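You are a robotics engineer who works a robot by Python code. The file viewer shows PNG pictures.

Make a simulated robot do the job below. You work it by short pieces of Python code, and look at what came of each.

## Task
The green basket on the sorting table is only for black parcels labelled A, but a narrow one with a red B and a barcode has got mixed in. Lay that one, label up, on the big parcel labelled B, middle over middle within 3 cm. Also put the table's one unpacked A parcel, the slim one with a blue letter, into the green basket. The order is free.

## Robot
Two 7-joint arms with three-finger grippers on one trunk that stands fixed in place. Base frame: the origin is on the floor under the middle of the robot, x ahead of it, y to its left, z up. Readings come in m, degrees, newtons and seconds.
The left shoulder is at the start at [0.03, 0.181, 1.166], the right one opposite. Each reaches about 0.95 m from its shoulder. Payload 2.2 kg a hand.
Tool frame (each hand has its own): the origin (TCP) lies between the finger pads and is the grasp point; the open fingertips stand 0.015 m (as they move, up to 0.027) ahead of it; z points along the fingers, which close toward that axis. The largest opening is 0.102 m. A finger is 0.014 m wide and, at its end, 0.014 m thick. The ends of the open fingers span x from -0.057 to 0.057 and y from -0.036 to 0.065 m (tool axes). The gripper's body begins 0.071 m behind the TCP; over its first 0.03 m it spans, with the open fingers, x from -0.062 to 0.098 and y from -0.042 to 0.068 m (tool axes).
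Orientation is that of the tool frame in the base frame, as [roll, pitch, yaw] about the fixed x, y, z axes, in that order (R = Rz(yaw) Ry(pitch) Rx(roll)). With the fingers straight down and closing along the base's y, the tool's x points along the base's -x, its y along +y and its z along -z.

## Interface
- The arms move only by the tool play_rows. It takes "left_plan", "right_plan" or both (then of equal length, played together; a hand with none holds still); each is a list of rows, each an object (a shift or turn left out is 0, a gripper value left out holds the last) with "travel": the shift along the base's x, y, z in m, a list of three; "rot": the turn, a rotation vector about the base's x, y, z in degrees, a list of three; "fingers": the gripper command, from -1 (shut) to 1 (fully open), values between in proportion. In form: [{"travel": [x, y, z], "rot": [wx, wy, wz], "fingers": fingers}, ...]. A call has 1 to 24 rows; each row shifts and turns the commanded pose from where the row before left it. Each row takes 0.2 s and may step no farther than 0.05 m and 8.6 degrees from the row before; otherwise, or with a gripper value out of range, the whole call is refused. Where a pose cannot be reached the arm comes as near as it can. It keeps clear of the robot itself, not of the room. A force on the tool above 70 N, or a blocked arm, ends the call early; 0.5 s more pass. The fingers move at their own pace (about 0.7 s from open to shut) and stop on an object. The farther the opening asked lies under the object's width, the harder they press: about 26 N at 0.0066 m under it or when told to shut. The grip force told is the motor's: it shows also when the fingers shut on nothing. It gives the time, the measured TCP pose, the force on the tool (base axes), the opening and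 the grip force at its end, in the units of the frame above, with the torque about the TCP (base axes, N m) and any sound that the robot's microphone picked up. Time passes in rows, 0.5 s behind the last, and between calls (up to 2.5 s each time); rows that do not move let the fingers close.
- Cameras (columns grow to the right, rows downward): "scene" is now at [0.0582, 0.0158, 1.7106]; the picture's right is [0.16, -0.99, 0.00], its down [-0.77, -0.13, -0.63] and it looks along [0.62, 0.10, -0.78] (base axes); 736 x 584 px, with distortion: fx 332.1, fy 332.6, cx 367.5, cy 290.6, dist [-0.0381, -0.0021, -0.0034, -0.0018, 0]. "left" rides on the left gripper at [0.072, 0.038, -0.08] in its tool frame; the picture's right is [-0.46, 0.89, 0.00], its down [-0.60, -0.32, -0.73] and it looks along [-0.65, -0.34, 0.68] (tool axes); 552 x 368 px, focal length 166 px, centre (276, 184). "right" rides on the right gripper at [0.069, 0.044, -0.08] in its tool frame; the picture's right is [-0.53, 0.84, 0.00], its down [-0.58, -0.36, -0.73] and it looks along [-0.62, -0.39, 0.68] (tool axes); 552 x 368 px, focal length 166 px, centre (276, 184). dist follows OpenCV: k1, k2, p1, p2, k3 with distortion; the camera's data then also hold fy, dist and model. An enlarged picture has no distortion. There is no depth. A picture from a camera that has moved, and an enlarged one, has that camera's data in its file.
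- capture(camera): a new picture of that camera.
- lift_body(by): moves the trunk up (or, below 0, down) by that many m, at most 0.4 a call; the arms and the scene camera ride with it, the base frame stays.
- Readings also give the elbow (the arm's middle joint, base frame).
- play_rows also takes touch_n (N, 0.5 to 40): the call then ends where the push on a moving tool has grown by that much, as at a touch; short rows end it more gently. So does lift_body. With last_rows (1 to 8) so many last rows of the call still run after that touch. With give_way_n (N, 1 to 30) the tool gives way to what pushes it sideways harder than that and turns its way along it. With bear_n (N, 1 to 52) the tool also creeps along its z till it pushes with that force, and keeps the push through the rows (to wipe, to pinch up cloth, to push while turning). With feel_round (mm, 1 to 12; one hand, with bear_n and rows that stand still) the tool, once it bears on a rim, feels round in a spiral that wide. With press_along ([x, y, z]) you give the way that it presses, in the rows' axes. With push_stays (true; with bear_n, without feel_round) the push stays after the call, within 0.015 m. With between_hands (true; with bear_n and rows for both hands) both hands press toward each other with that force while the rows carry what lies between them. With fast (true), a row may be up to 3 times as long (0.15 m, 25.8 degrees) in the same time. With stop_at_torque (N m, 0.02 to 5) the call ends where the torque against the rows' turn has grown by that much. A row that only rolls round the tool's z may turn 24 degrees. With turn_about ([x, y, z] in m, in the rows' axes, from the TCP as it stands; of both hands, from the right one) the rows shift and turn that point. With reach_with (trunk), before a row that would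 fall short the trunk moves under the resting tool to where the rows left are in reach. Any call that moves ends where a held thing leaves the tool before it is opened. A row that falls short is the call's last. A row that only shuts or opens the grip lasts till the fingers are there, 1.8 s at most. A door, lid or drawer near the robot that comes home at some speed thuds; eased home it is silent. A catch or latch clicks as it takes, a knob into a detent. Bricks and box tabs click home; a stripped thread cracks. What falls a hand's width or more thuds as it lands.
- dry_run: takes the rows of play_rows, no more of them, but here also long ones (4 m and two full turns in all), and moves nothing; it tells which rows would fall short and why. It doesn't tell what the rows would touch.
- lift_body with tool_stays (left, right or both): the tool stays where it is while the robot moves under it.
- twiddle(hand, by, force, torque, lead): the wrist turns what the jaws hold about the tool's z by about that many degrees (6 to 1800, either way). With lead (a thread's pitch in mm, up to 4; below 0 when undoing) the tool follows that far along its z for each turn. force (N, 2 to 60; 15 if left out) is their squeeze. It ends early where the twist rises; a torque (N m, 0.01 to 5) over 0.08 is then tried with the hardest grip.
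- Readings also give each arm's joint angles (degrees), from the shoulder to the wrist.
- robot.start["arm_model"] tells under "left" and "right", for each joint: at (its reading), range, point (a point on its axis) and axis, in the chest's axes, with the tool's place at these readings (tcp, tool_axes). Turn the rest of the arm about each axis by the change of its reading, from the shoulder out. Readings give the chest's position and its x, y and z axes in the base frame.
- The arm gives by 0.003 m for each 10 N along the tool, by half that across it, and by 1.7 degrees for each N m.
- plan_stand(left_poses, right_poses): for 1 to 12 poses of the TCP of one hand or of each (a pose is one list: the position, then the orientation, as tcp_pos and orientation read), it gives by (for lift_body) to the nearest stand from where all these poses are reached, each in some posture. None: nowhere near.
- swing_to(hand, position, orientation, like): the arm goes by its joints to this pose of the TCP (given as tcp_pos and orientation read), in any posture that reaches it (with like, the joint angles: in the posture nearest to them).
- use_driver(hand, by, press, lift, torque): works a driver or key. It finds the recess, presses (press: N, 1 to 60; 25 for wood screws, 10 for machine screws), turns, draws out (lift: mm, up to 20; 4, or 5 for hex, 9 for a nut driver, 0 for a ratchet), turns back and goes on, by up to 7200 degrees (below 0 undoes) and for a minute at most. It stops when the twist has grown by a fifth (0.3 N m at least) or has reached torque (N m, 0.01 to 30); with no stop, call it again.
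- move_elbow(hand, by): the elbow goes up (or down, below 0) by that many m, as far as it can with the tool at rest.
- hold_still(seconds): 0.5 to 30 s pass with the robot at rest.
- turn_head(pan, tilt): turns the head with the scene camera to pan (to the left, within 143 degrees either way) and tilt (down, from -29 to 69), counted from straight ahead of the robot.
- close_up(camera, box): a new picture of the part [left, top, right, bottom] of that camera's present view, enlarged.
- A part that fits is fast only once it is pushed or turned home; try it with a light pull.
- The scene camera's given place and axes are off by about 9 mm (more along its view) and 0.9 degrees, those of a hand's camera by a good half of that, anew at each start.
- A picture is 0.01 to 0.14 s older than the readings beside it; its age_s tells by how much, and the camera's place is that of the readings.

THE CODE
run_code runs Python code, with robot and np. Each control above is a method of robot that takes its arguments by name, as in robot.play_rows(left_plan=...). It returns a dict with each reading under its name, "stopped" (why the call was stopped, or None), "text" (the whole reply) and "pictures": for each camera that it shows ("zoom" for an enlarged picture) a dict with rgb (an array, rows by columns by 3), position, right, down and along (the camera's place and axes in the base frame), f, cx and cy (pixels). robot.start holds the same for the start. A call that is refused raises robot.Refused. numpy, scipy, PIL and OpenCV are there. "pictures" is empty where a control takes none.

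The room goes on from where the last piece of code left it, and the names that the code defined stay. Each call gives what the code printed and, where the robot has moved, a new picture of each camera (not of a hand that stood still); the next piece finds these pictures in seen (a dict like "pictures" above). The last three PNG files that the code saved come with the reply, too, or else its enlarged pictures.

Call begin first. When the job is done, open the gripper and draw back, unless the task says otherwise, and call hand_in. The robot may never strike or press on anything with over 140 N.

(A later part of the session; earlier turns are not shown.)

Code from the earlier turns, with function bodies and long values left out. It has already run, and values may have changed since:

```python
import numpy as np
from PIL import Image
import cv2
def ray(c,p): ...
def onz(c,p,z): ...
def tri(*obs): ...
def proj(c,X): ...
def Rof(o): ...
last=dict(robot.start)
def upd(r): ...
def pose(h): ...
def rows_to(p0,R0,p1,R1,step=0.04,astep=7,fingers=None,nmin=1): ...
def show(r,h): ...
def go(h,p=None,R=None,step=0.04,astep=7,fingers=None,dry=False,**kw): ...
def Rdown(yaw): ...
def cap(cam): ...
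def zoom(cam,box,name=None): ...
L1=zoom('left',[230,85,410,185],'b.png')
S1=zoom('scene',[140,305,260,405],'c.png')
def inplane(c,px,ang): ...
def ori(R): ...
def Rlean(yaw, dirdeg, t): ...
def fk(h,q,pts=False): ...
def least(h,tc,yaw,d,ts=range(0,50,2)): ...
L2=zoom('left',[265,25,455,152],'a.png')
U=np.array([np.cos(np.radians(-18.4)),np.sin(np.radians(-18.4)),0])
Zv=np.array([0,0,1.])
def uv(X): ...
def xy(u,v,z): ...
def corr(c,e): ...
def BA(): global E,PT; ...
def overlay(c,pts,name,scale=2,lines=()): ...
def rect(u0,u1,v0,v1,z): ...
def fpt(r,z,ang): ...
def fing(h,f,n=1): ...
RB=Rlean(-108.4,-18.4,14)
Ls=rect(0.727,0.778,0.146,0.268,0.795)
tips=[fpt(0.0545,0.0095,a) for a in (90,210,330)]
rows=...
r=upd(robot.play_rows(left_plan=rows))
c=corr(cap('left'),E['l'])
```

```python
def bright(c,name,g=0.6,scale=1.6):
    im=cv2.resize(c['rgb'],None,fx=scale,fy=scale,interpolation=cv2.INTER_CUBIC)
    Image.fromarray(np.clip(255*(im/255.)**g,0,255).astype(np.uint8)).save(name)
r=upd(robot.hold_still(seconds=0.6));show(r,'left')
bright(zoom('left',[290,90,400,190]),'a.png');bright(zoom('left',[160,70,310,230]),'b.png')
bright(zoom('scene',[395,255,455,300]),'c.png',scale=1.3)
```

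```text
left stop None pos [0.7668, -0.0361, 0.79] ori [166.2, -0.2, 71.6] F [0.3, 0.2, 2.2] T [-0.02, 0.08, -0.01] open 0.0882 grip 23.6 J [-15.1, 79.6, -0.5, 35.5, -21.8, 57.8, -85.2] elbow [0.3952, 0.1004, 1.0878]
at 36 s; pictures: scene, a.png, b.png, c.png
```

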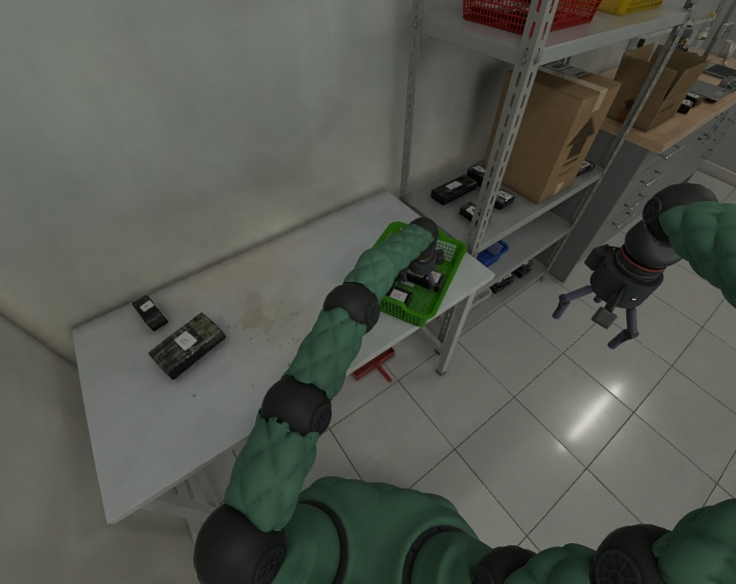

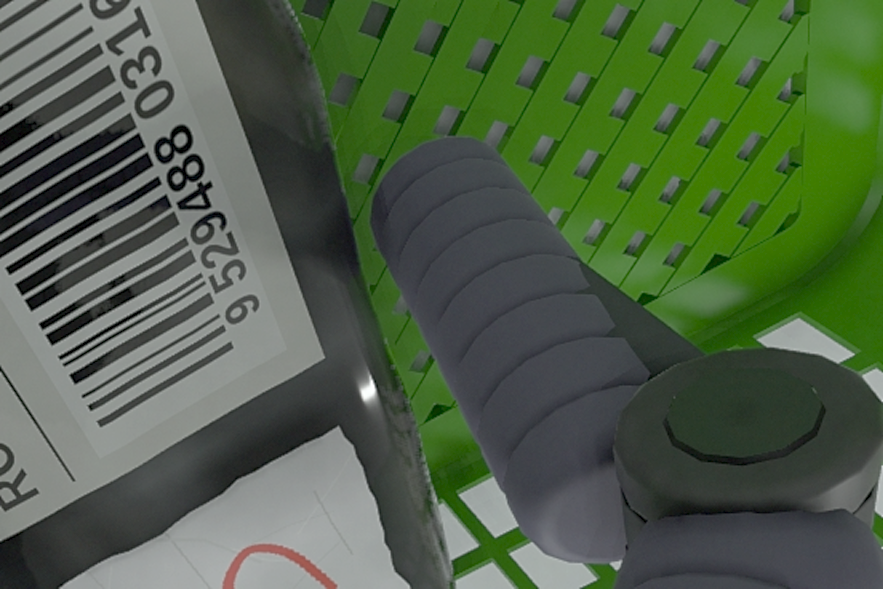

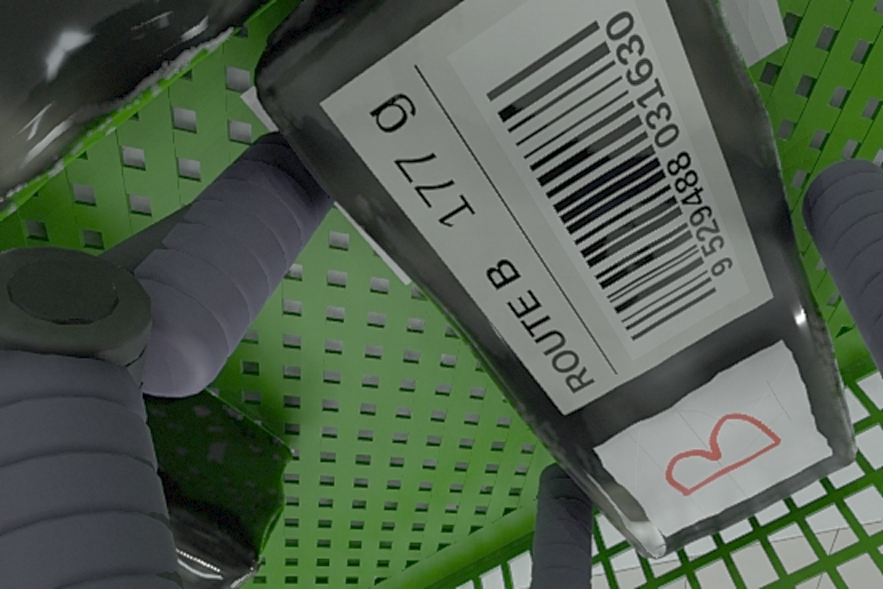

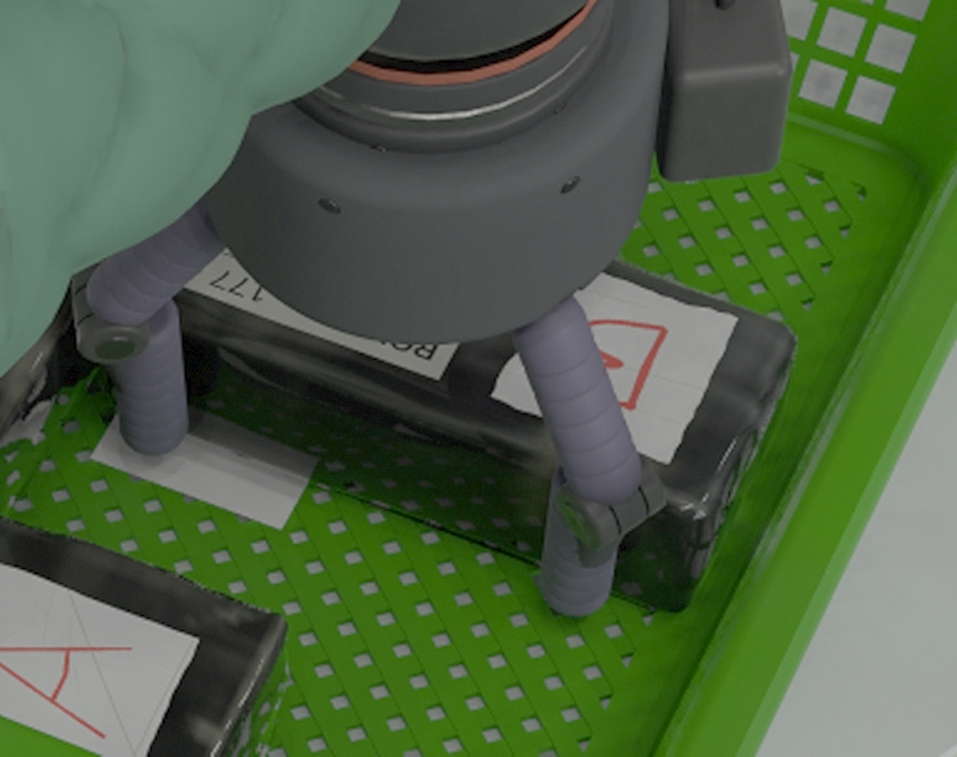

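```python
rows=[{'travel':[0,0,0.003]}]*5+[{}]*3
r=upd(robot.play_rows(left_plan=rows));show(r,'left');print(uv(pose('left')[0]))
bright(zoom('scene',[385,245,465,305]),'c.png',scale=1.3)
```

```text
left stop None pos [0.7665, -0.0354, 0.802] ori [166.3, -0.3, 71.6] F [-0.6, -0.4, -1.1] T [0.02, 0.03, -0.02] open 0.0866 grip 25.2 J [-15.5, 78.7, -0.8, 35.7, -21.7, 59.1, -85.2] elbow [0.3914, 0.0997, 1.0952]
[0.7385 0.2084 0.802 ]
at 38 s; pictures: scene, left, c.png
```

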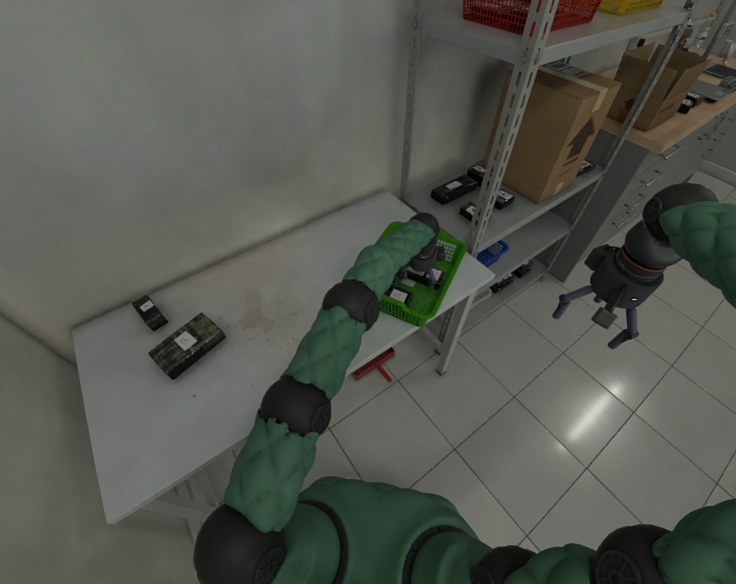

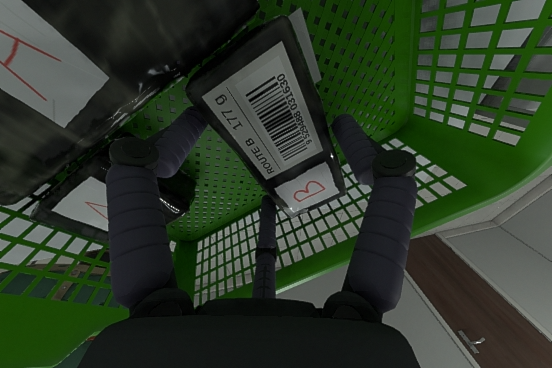

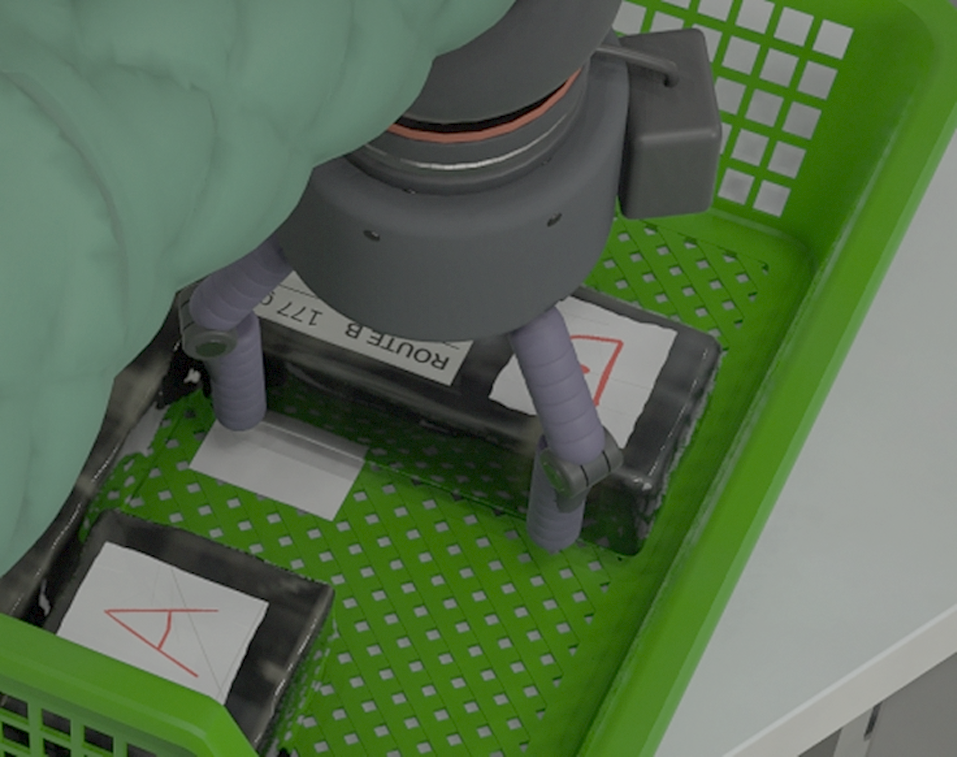

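```python
g0=cap('left')
r=upd(robot.hold_still(seconds=3));show(r,'left')
g1=cap('left')
def flow(a,b,box):
    A=cv2.cvtColor(a['rgb'],cv2.COLOR_RGB2GRAY);B=cv2.cvtColor(b['rgb'],cv2.COLOR_RGB2GRAY)
    m=np.zeros_like(A);cv2.fillPoly(m,[np.array(box,np.int32)],255)
    P=cv2.goodFeaturesToTrack(A,40,0.05,5,mask=m);Q,st,_=cv2.calcOpticalFlowPyrLK(A,B,P,None,winSize=(15,15))
    d=(Q-P)[st[:,0]==1,0];return np.median(d,0),np.percentile(np.linalg.norm(d,axis=1),90)
lab=[(205,97),(283,45),(335,190),(295,208)]
fl=flow(g0,g1,lab);print(fl)
if fl[1]<1.5:
    r=go('left',xy(0.7385,0.2085,0.83),step=0.006)
    r=go('left',xy(0.72,0.215,0.92),step=0.012)
    g2=cap('left');print(flow(g1,g2,lab))
```

```text
left stop None pos [0.7665, -0.0354, 0.8019] ori [166.3, -0.3, 71.6] F [-0.4, -0.2, -2.4] T [0.05, 0.03, 0.01] open 0.0866 grip 24.8 J [-15.5, 78.7, -0.8, 35.7, -21.7, 59.1, -85.2] elbow [0.3914, 0.0997, 1.0952]
(array([-0.0166,  0.0003], dtype=float32), np.float32(0.0967971))
left stop None pos [0.7672, -0.0373, 0.8309] ori [166.3, -0.3, 71.6] F [-0.7, -1.0, -1.5] T [0.02, 0.04, 0.01] open 0.0866 grip 24.7 J [-16.3, 77.1, -1.6, 35.8, -21.3, 61.5, -85.3] elbow [0.3884, 0.1013, 1.111]
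left stop None pos [0.749, -0.0221, 0.9202] ori [166.3, -0.3, 71.6] F [-0.3, -0.2, -1.9] T [0.02, 0.02, -0.02] open 0.0866 grip 24.7 J [-18.0, 66.5, -1.3, 42.5, -20.9, 65.4, -85.2] elbow [0.3695, 0.1179, 1.1747]
(array([-0.008 , -0.0002], dtype=float32), np.float32(0.06323904))
at 45 s; pictures: scene, left
```

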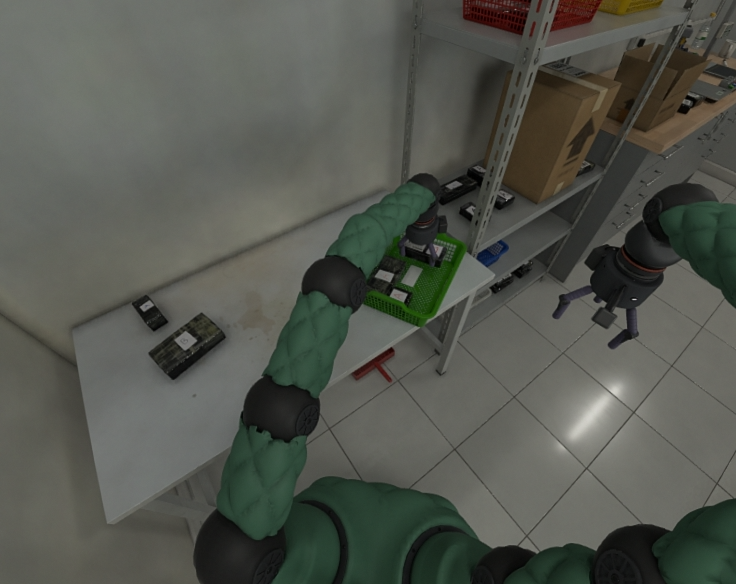

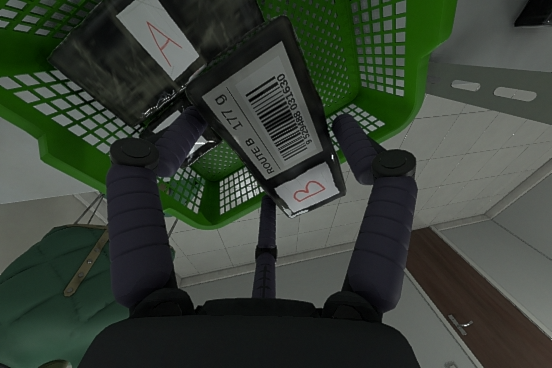

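```python
r=go('left',[0.60,0.20,0.93],Rlean(-80,10,14),step=0.025,astep=4)
r=go('left',[0.43,0.47,0.93],Rlean(-30,60,14),step=0.025,astep=4)
g3=cap('left');print(flow(g1,g3,lab))
H=zoom('left',[170,5,370,230]);bright(H,'a.png',0.8,2)
S3=zoom('scene',[340,215,480,330]);bright(S3,'b.png',0.8,1)
S4=zoom('scene',[120,280,290,400]);bright(S4,'c.png',0.7,1.5)
```

```text
left stop None pos [0.6021, 0.2011, 0.9292] ori [165.4, 0.3, 100.3] F [1.2, -0.5, -1.9] T [0.01, 0.02, 0.04] open 0.0866 grip 24.7 J [-3.8, 22.1, 15.0, 89.5, -33.3, 44.3, -56.1] elbow [0.2435, 0.2712, 1.3108]
left stop stopped in row 8 (left hand): the held thing left the tool; the commanded pose is now the measured one pos [0.5269, 0.3193, 0.9317] ori [165.9, 0.4, 122.5] F [0.8, -1.1, 0.1] T [0.06, 0.0, 0.01] open 0.0563 grip 0.1 J [7.4, 9.1, 17.6, 99.5, -37.8, 43.1, -41.4] elbow [0.175, 0.3129, 1.3316]
heard thud
(array([-39.6279,  88.9004], dtype=float32), np.float32(137.71936))
at 50 s; pictures: scene, left, a.png, b.png, c.png
```

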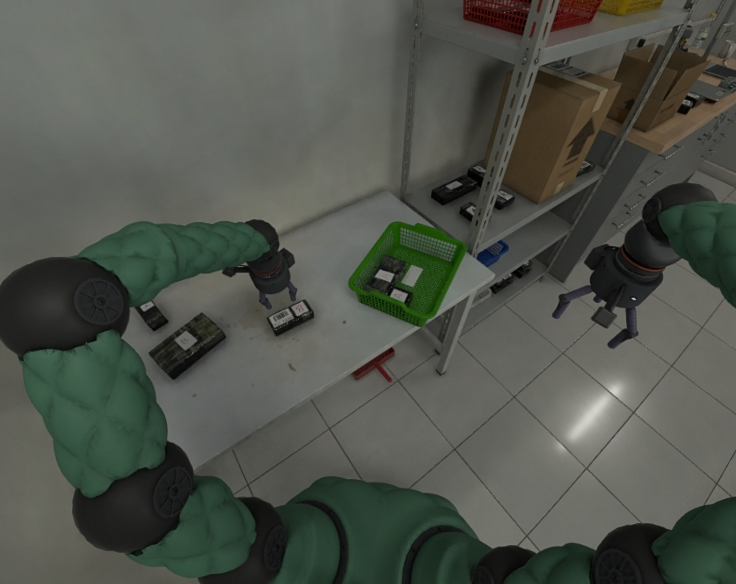

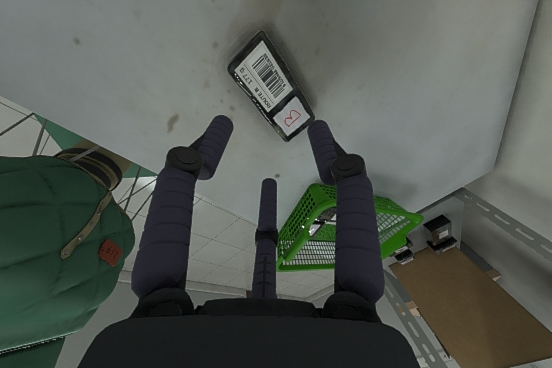

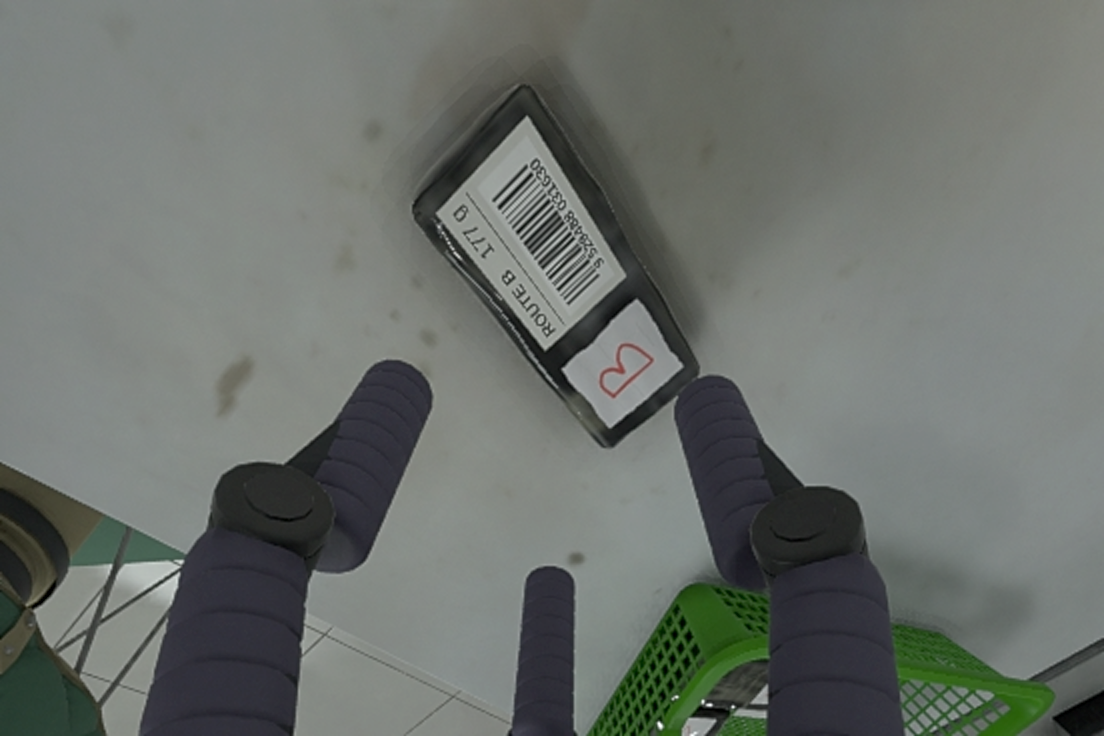

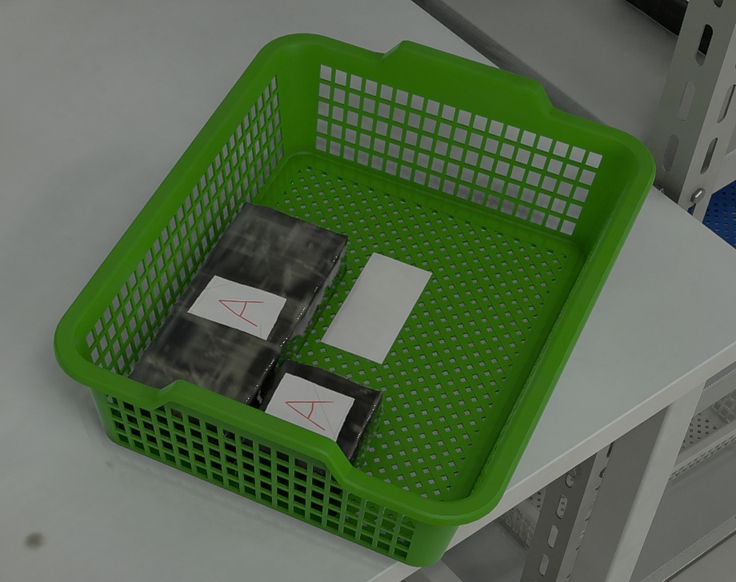

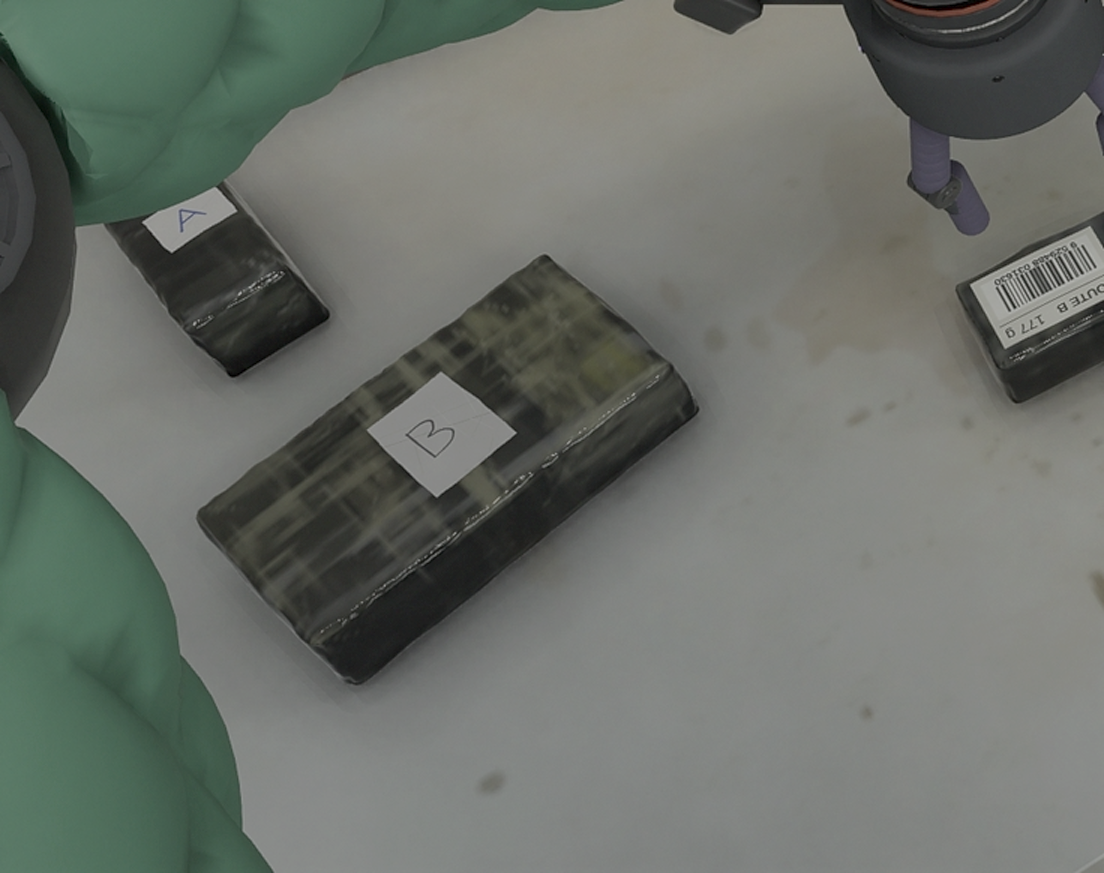

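```python
fing('left',1,2)
S5=zoom('scene',[250,285,330,349]);bright(S5,'a.png',0.7,1.0)
cH=corr(H,E['l'])
h2=lambda q:((q[0]+0.5)/2-0.5,(q[1]+0.5)/2-0.5)
for z in (0.79,0.793):
    P=[onz(cH,h2(q),z) for q in [(546,350),(436,212),(527,116),(627,275)]]
    print(z,P,[round(np.linalg.norm(P[i]-P[(i+1)%4]),4) for i in range(4)])
    P=[onz(cH,h2(q),z) for q in [(417,210),(524,86),(698,372),(608,446)]]
    print(z,P,np.mean(P,0),[round(np.linalg.norm(P[i]-P[(i+1)%4]),4) for i in range(4)])
    d=P[0]-P[3]+P[1]-P[2];print(np.degrees(np.arctan2(d[1],d[0])))
```

```text
left stop None pos [0.5264, 0.3189, 0.9323] ori [165.6, 0.6, 122.4] F [0.0, 0.7, 0.6] T [-0.02, 0.01, -0.02] open 0.0996 grip 0.1 J [7.3, 8.8, 17.8, 99.8, -38.1, 42.8, -41.1] elbow [0.1767, 0.3133, 1.3334]
0.79 [array([0.5512, 0.3132, 0.79  ]), array([0.511 , 0.3583, 0.79  ]), array([0.5419, 0.3855, 0.79  ]), array([0.5821, 0.3415, 0.79  ])] [np.float64(0.0604), np.float64(0.0412), np.float64(0.0597), np.float64(0.0419)]
0.79 [array([0.5047, 0.3585, 0.79  ]), array([0.5408, 0.3926, 0.79  ]), array([0.6211, 0.3041, 0.79  ]), array([0.583 , 0.2697, 0.79  ])] [0.5624 0.3312 0.79  ] [np.float64(0.0496), np.float64(0.1194), np.float64(0.0514), np.float64(0.1184)]
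131.82243700146608
0.793 [array([0.5506, 0.3141, 0.793 ]), array([0.5109, 0.3586, 0.793 ]), array([0.5414, 0.3855, 0.793 ]), array([0.5811, 0.342 , 0.793 ])] [np.float64(0.0596), np.float64(0.0406), np.float64(0.0589), np.float64(0.0413)]
0.793 [array([0.5047, 0.3588, 0.793 ]), array([0.5403, 0.3924, 0.793 ]), array([0.6196, 0.3052, 0.793 ]), array([0.582 , 0.2712, 0.793 ])] [0.5616 0.3319 0.793 ] [np.float64(0.0489), np.float64(0.1179), np.float64(0.0507), np.float64(0.1169)]
131.8224370014661
at 51 s; pictures: scene, left, a.png
```

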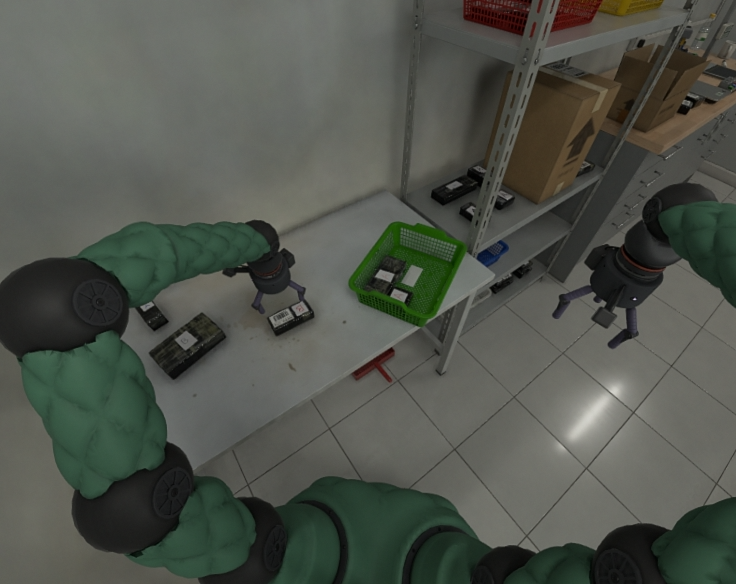

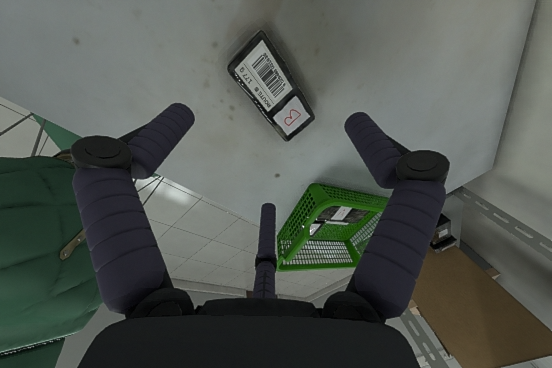

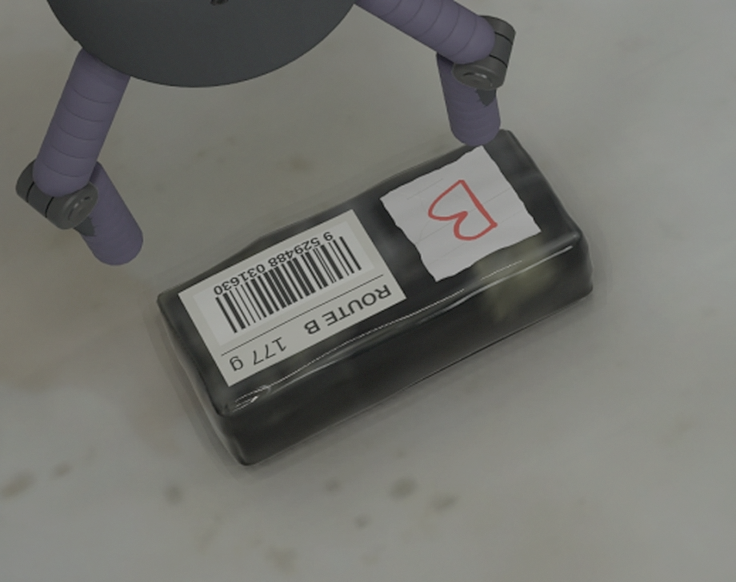

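```python
def dirv(a):return np.array([np.cos(np.radians(a)),np.sin(np.radians(a)),0])
def box(c,ang,L,W,z):
    a=dirv(ang);b=dirv(ang+90);c=np.array([c[0],c[1],z])
    P=[c+a*L/2*s+b*W/2*t for s,t in[(1,1),(1,-1),(-1,-1),(-1,1)]];return [(P[i],P[(i+1)%4]) for i in range(4)]
nb=np.array([0.5624,0.3312,0]);g=nb-0.0128*dirv(41.8)
r=go('left',g+Zv*0.87,Rdown(-48.2),step=0.02,astep=4)
r=go('left',g+Zv*0.825,Rdown(-48.2),step=0.01)
c=corr(cap('left'),E['l']);p,R=pose('left')
tips=[fpt(0.057,0.0095,a) for a in (90,210,330)]
overlay(c,[np.r_[t[:2],0.79] for t in tips],'a.png',2,box(nb,131.8,0.12,0.052,0.79))
```

```text
left stop None pos [0.5533, 0.3217, 0.8692] ori [180.0, -0.1, 131.8] F [0.2, -0.1, 1.0] T [0.0, 0.01, 0.01] open 0.0996 grip 0.0 J [11.6, 24.7, 14.9, 85.8, -25.0, 53.1, -44.8] elbow [0.2537, 0.3228, 1.2815]
left stop None pos [0.5507, 0.3249, 0.8253] ori [179.9, 0.0, 131.8] F [-0.8, 0.2, -0.7] T [0.01, -0.04, 0.03] open 0.0996 grip 0.0 J [13.4, 27.4, 17.1, 85.7, -26.8, 48.1, -43.8] elbow [0.2728, 0.328, 1.2641]
at 54 s; pictures: scene, left, a.png
```

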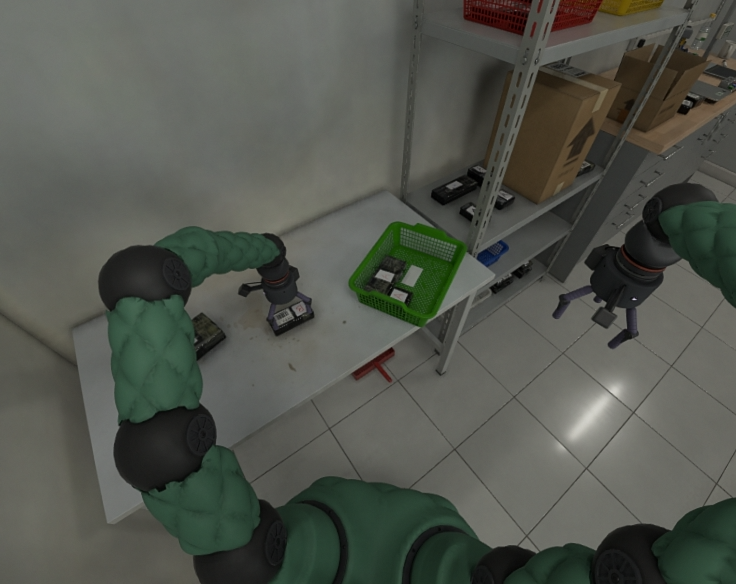

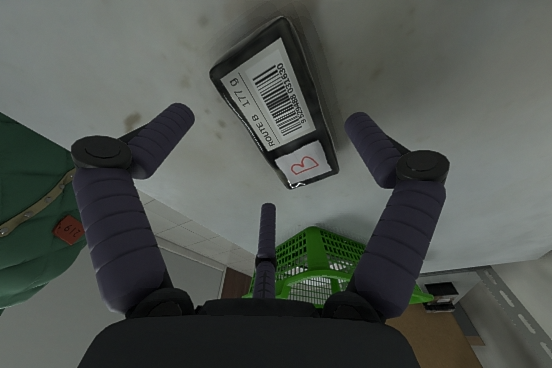

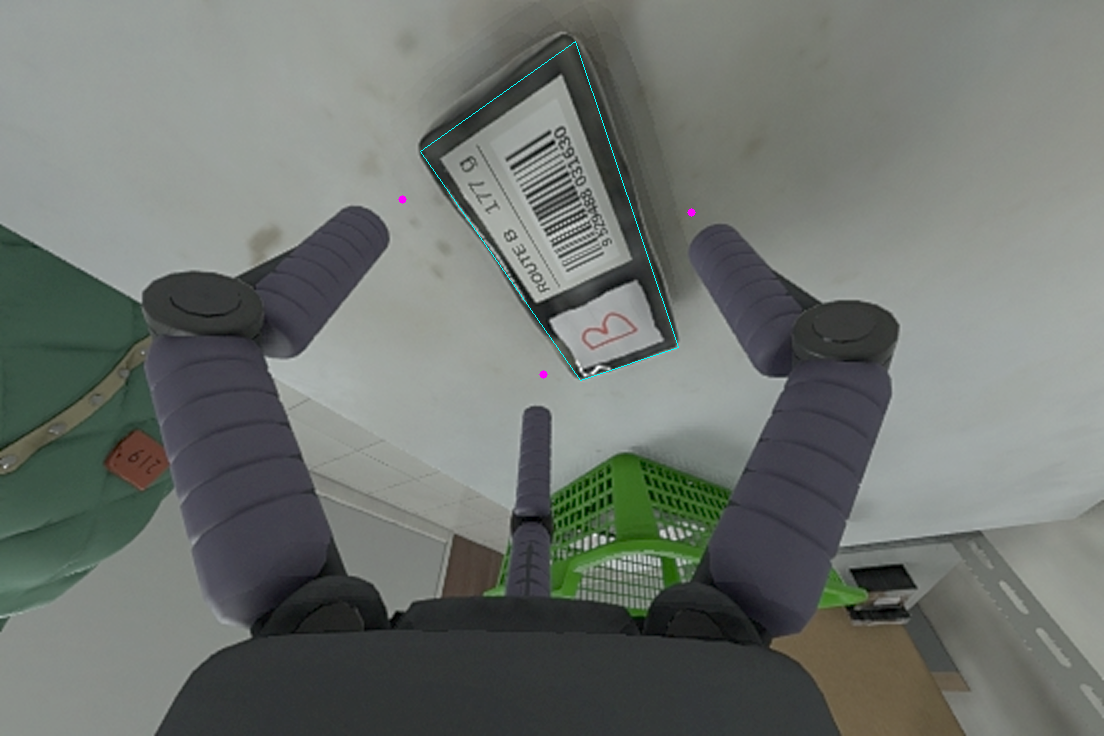

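```python
r=go('left',g+Zv*0.782,Rdown(-48.2),step=0.006,touch_n=4)
if not r['stopped']:
    r=go('left',g+Zv*0.760,Rdown(-48.2),step=0.0015,touch_n=2.5)
    print(r['text'][:300])
```

```text
left stop None pos [0.5542, 0.321, 0.7828] ori [179.9, -0.1, 131.8] F [-0.1, 0.2, 0.3] T [-0.02, 0.02, 0.03] open 0.0996 grip 0.0 J [14.5, 31.2, 18.8, 84.1, -28.6, 44.3, -42.4] elbow [0.2845, 0.331, 1.2386]
left stop stopped in row 16 (left hand): the force on the tool changed by as much as was asked; the commanded pose now lies on the row's line, as far along as the tool got pos [0.5547, 0.3227, 0.7646] ori [-179.9, 0.2, 131.8] F [0.1, -0.4, 0.5] T [0.07, -0.04, 0.01] open 0.0996 grip 0.6 J [15.4, 32.5, 19.6, 83.6, -28.9, 42.4, -42.4] elbow [0.2919, 0.3303, 1.2297]
time: 59.7
left_tcp_pos: [0.5547, 0.3227, 0.7646]
left_orientation: [-179.9, 0.2, 131.8]
left_contact_force: [0.1, -0.4, 0.5]
left_wrist_torque: [0.07, -0.04, 0.01]
left_opening: 0.0996
left_grip_force: 0.6
left_joint angles: [15.4, 32.5, 19.6, 83.6, -28.9, 42.4, -42.4]
left_elbow: [0.2919, 0.3303,
at 60 s; pictures: scene, left
```

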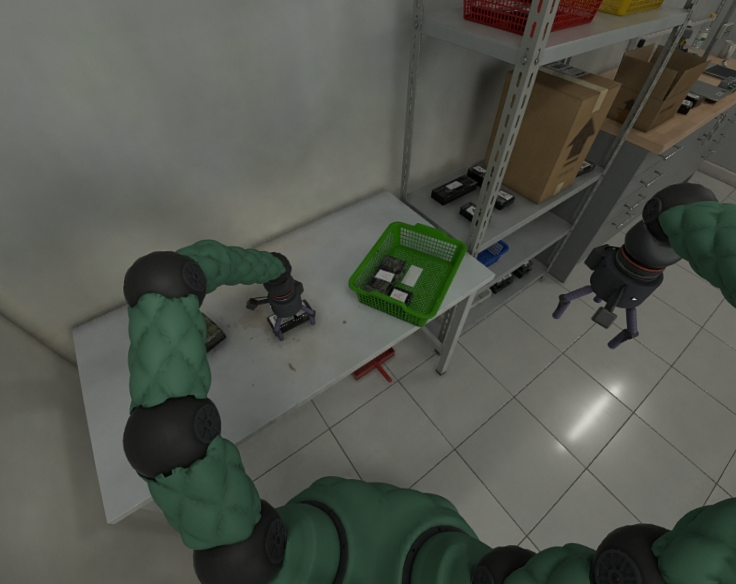

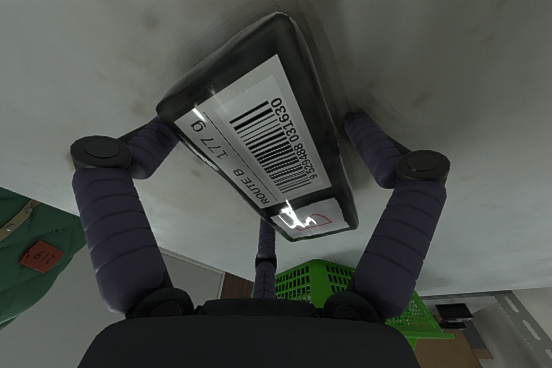

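```python
r=go('left',g+Zv*0.7738,Rdown(-48.2),step=0.004)
rows=[{'fingers':f} for f in (0.85,0.75,0.65,0.55,0.45,0.3,0,-1,-1)]
r=upd(robot.play_rows(left_plan=rows));show(r,'left')
gp,gR=pose('left');g0=cap('left')
r=upd(robot.play_rows(left_plan=[{'travel':[0,0,0.004]}]*5+[{}]*3));show(r,'left')
g1=cap('left');print(flow(g0,g1,[(200,105),(275,55),(335,190),(275,210)]))
bright(zoom('scene',[250,280,330,344]),'a.png',0.7,1.0)
```

```text
left stop None pos [0.5536, 0.3245, 0.7736] ori [180.0, -0.1, 131.8] F [0.5, -0.1, 0.4] T [-0.01, -0.01, 0.0] open 0.0996 grip 0.0 J [15.1, 31.5, 19.4, 84.1, -29.0, 43.3, -42.3] elbow [0.2894, 0.3309, 1.2323]
left stop None pos [0.554, 0.3245, 0.7739] ori [-179.9, -0.3, 131.8] F [-0.6, 0.3, 1.7] T [-0.03, -0.09, -0.06] open 0.0841 grip 25.4 J [15.0, 31.6, 19.3, 84.0, -29.0, 43.6, -42.3] elbow [0.2888, 0.3307, 1.234]
left stop None pos [0.5514, 0.3243, 0.7956] ori [-179.8, -0.3, 131.8] F [0.2, -0.1, -1.9] T [0.01, 0.05, -0.01] open 0.0841 grip 24.5 J [14.3, 29.8, 18.6, 84.7, -28.0, 45.5, -42.9] elbow [0.2784, 0.3282, 1.2457]
(array([-0.0042, -0.0031], dtype=float32), np.float32(0.053541705))
at 65 s; pictures: scene, left, a.png
```

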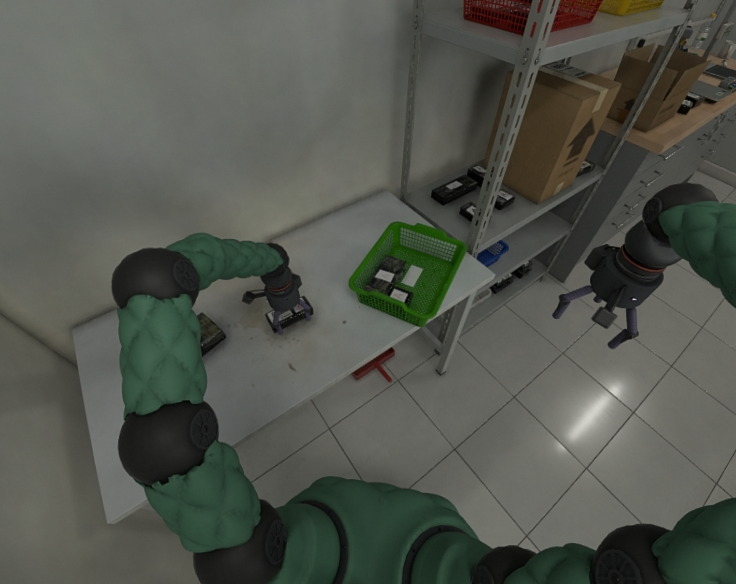

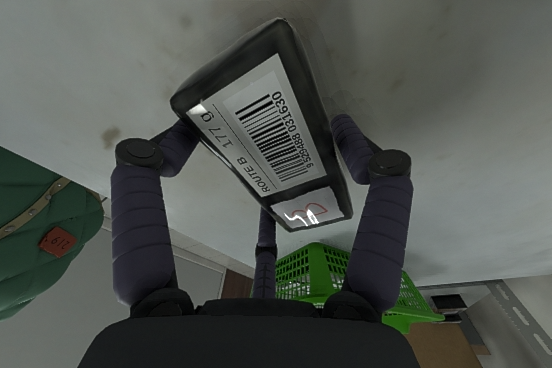

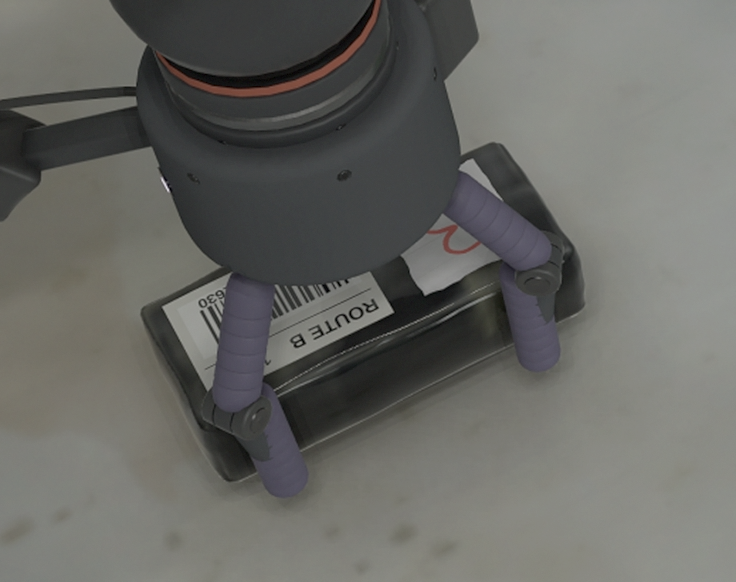

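```python
cen=[]
for c,ps in [(corr(L1,E['l']),[(84,88),(241,92),(207,300),(92,296)]),(corr(L2,E['l']),[(36,45),(224,48),(155,341),(28,338)]),(corr(S1,E['s']),[(312,517),(219,407),(490,186),(596,282)])]:
    P=np.array([onz(c,p,0.795) for p in ps]);d=P[0]-P[3]+P[1]-P[2]
    print(P.mean(0),np.degrees(np.arctan2(d[1],d[0])),np.linalg.norm(d)/2,np.linalg.norm(P[0]-P[1]));cen.append(P.mean(0))
bb=np.mean(cen,0);bb[2]=0
tg=bb-0.0123*dirv(60.5)
labm=[(200,105),(275,55),(335,190),(275,210)]
p,_=pose('left')
r=go('left',[p[0],p[1],0.85],Rdown(-48.2),step=0.008)
if not r['stopped']:
    r=go('left',tg+Zv*0.85,Rdown(-29.5),step=0.013,astep=2)
print(flow(g1,cap('left'),labm))
c=corr(cap('left'),E['l']);overlay(c,[],'a.png',2,box(bb,150.5,0.17,0.095,0.795))
```

```text
[0.4273 0.5857 0.795 ] 150.5902354436606 0.17212155044642347 0.09522495595683876
[0.4273 0.586  0.795 ] 150.74535590400214 0.17236103039620254 0.09593735868313236
[0.4288 0.5853 0.795 ] 150.15778033387423 0.17121717928323998 0.09147395134137824
left stop None pos [0.5517, 0.3232, 0.8496] ori [179.7, 0.0, 131.8] F [0.0, 0.7, -1.6] T [-0.01, 0.01, 0.01] open 0.0841 grip 25.0 J [12.4, 25.3, 16.6, 85.8, -25.9, 50.4, -44.3] elbow [0.2559, 0.3263, 1.2698]
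left stop None pos [0.4211, 0.5744, 0.8478] ori [-179.6, 0.1, 150.1] F [0.0, 0.1, -1.5] T [-0.04, 0.01, 0.03] open 0.0841 grip 24.8 J [42.0, 20.3, 12.9, 84.1, -18.8, 50.7, -61.5] elbow [0.1791, 0.414, 1.2721]
(array([ 0.0072, -0.0346], dtype=float32), np.float32(0.74058396))
at 72 s; pictures: scene, left, a.png
```

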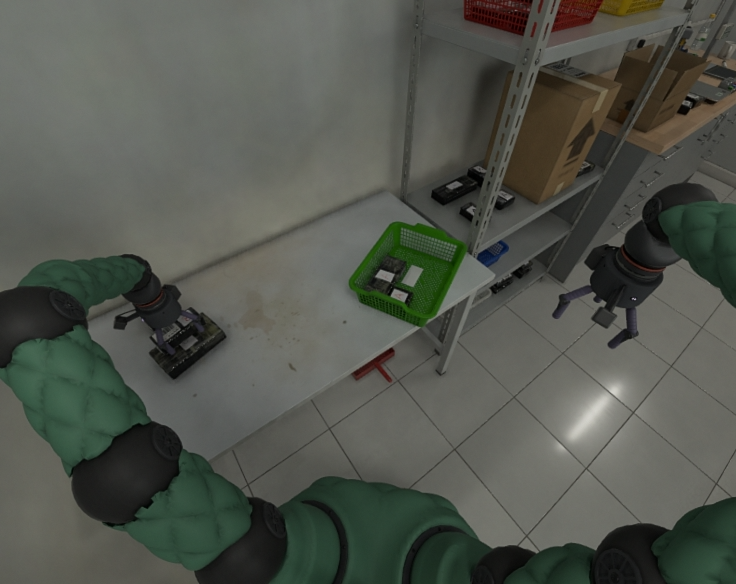

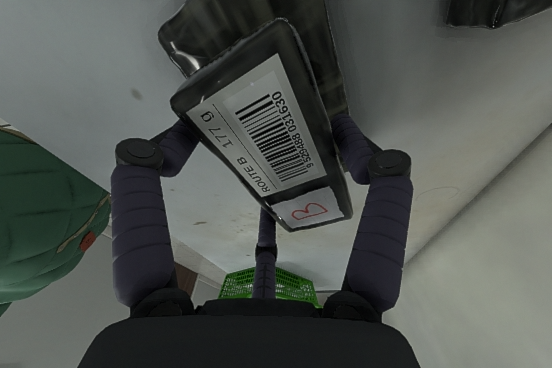

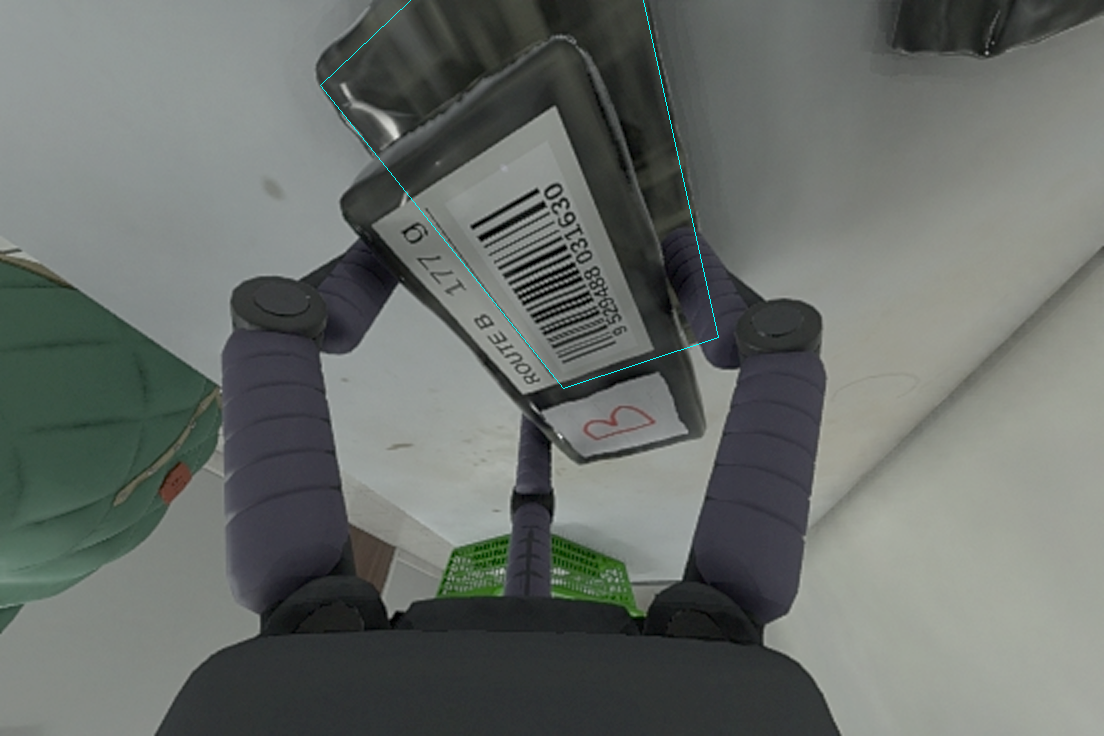

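```python
r=go('left',tg+Zv*0.832,Rdown(-29.5),step=0.005,touch_n=4)
if not r['stopped']:
    r=go('left',tg+Zv*0.806,Rdown(-29.5),step=0.0015,touch_n=3.5)
r=upd(robot.hold_still(seconds=0.6));show(r,'left')
bright(zoom('scene',[135,295,245,390]),'a.png',0.7,1.3)
```

```text
left stop None pos [0.4221, 0.5737, 0.8322] ori [179.9, 0.1, 150.5] F [1.0, 0.1, -1.4] T [0.02, 0.02, 0.01] open 0.0841 grip 24.9 J [42.3, 21.2, 13.8, 84.2, -19.7, 48.5, -60.3] elbow [0.1821, 0.4182, 1.2645]
left stop stopped in row 12 (left hand): the force on the tool changed by as much as was asked; the commanded pose now lies on the row's line, as far along as the tool got pos [0.423, 0.5746, 0.8207] ori [-180.0, -0.1, 150.6] F [0.3, 1.0, 0.4] T [0.03, 0.14, 0.0] open 0.0841 grip 25.0 J [42.7, 22.3, 14.3, 83.8, -20.1, 47.4, -60.1] elbow [0.1874, 0.4214, 1.2583]
left stop None pos [0.4229, 0.5741, 0.8206] ori [-179.9, 0.0, 150.5] F [0.2, 0.7, 0.0] T [0.0, 0.12, -0.01] open 0.0841 grip 24.6 J [42.7, 22.2, 14.3, 83.9, -20.1, 47.4, -60.0] elbow [0.1874, 0.4214, 1.2583]
at 77 s; pictures: scene, left, a.png
```

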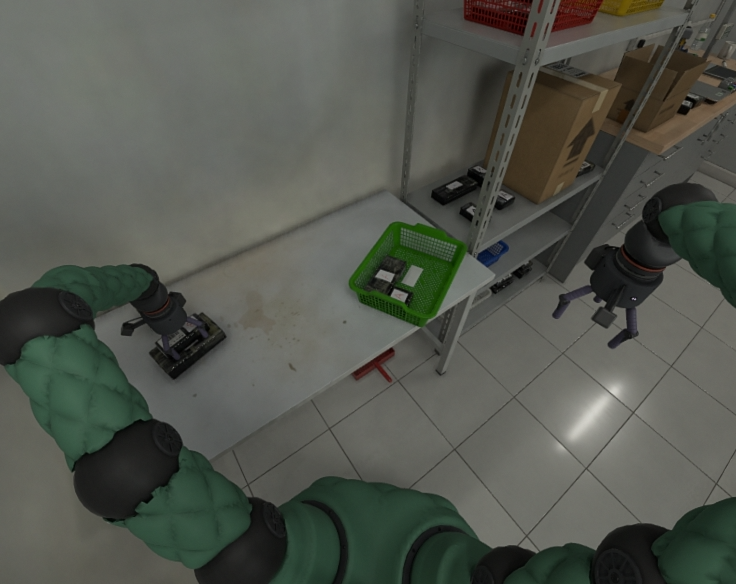

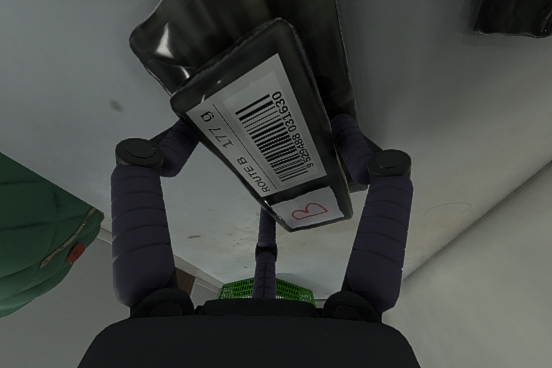

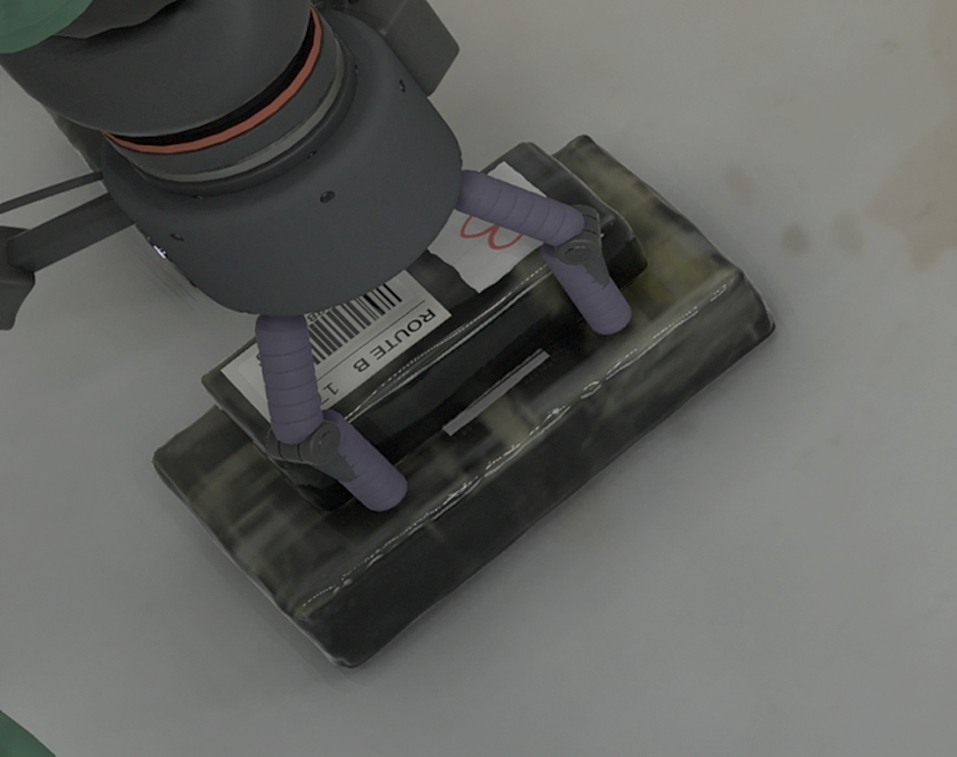

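```python
r=upd(robot.play_rows(left_plan=[{'travel':[0,0,-0.0006]},{'fingers':0.55},{'fingers':0.65},{'fingers':0.75},{'fingers':0.87},{'fingers':1},{'fingers':1},{'fingers':1}]));show(r,'left')
p,R=pose('left')
if last['left_opening']>0.097:
    r=go('left',[p[0],p[1],0.87],step=0.008,touch_n=5)
    r=go('left',[p[0],p[1],0.95],step=0.02)
c=corr(cap('left'),E['l']);overlay(c,[],'a.png',2,box(bb,150.5,0.17,0.095,0.795)+box(bb,150.5,0.12,0.052,0.837))
```

```text
left stop None pos [0.4208, 0.5732, 0.8204] ori [179.9, -0.2, 150.9] F [-0.5, -0.1, 0.0] T [-0.02, 0.0, 0.03] open 0.0999 grip 0.0 J [42.6, 22.2, 14.4, 83.9, -20.2, 47.3, -59.6] elbow [0.1878, 0.4202, 1.2565]
left stop None pos [0.4224, 0.5749, 0.8689] ori [179.9, -0.1, 150.9] F [0.6, -0.3, 0.4] T [0.0, 0.04, -0.01] open 0.0999 grip 0.1 J [41.3, 18.9, 12.2, 83.8, -19.0, 52.9, -60.6] elbow [0.1718, 0.4069, 1.2796]
left stop None pos [0.421, 0.5742, 0.9499] ori [179.9, -0.2, 150.9] F [0.8, 0.1, -0.2] T [0.03, 0.0, 0.04] open 0.0999 grip 0.1 J [38.9, 14.8, 8.6, 82.3, -17.6, 62.5, -61.6] elbow [0.1501, 0.3911, 1.3094]
at 83 s; pictures: scene, left, a.png
```

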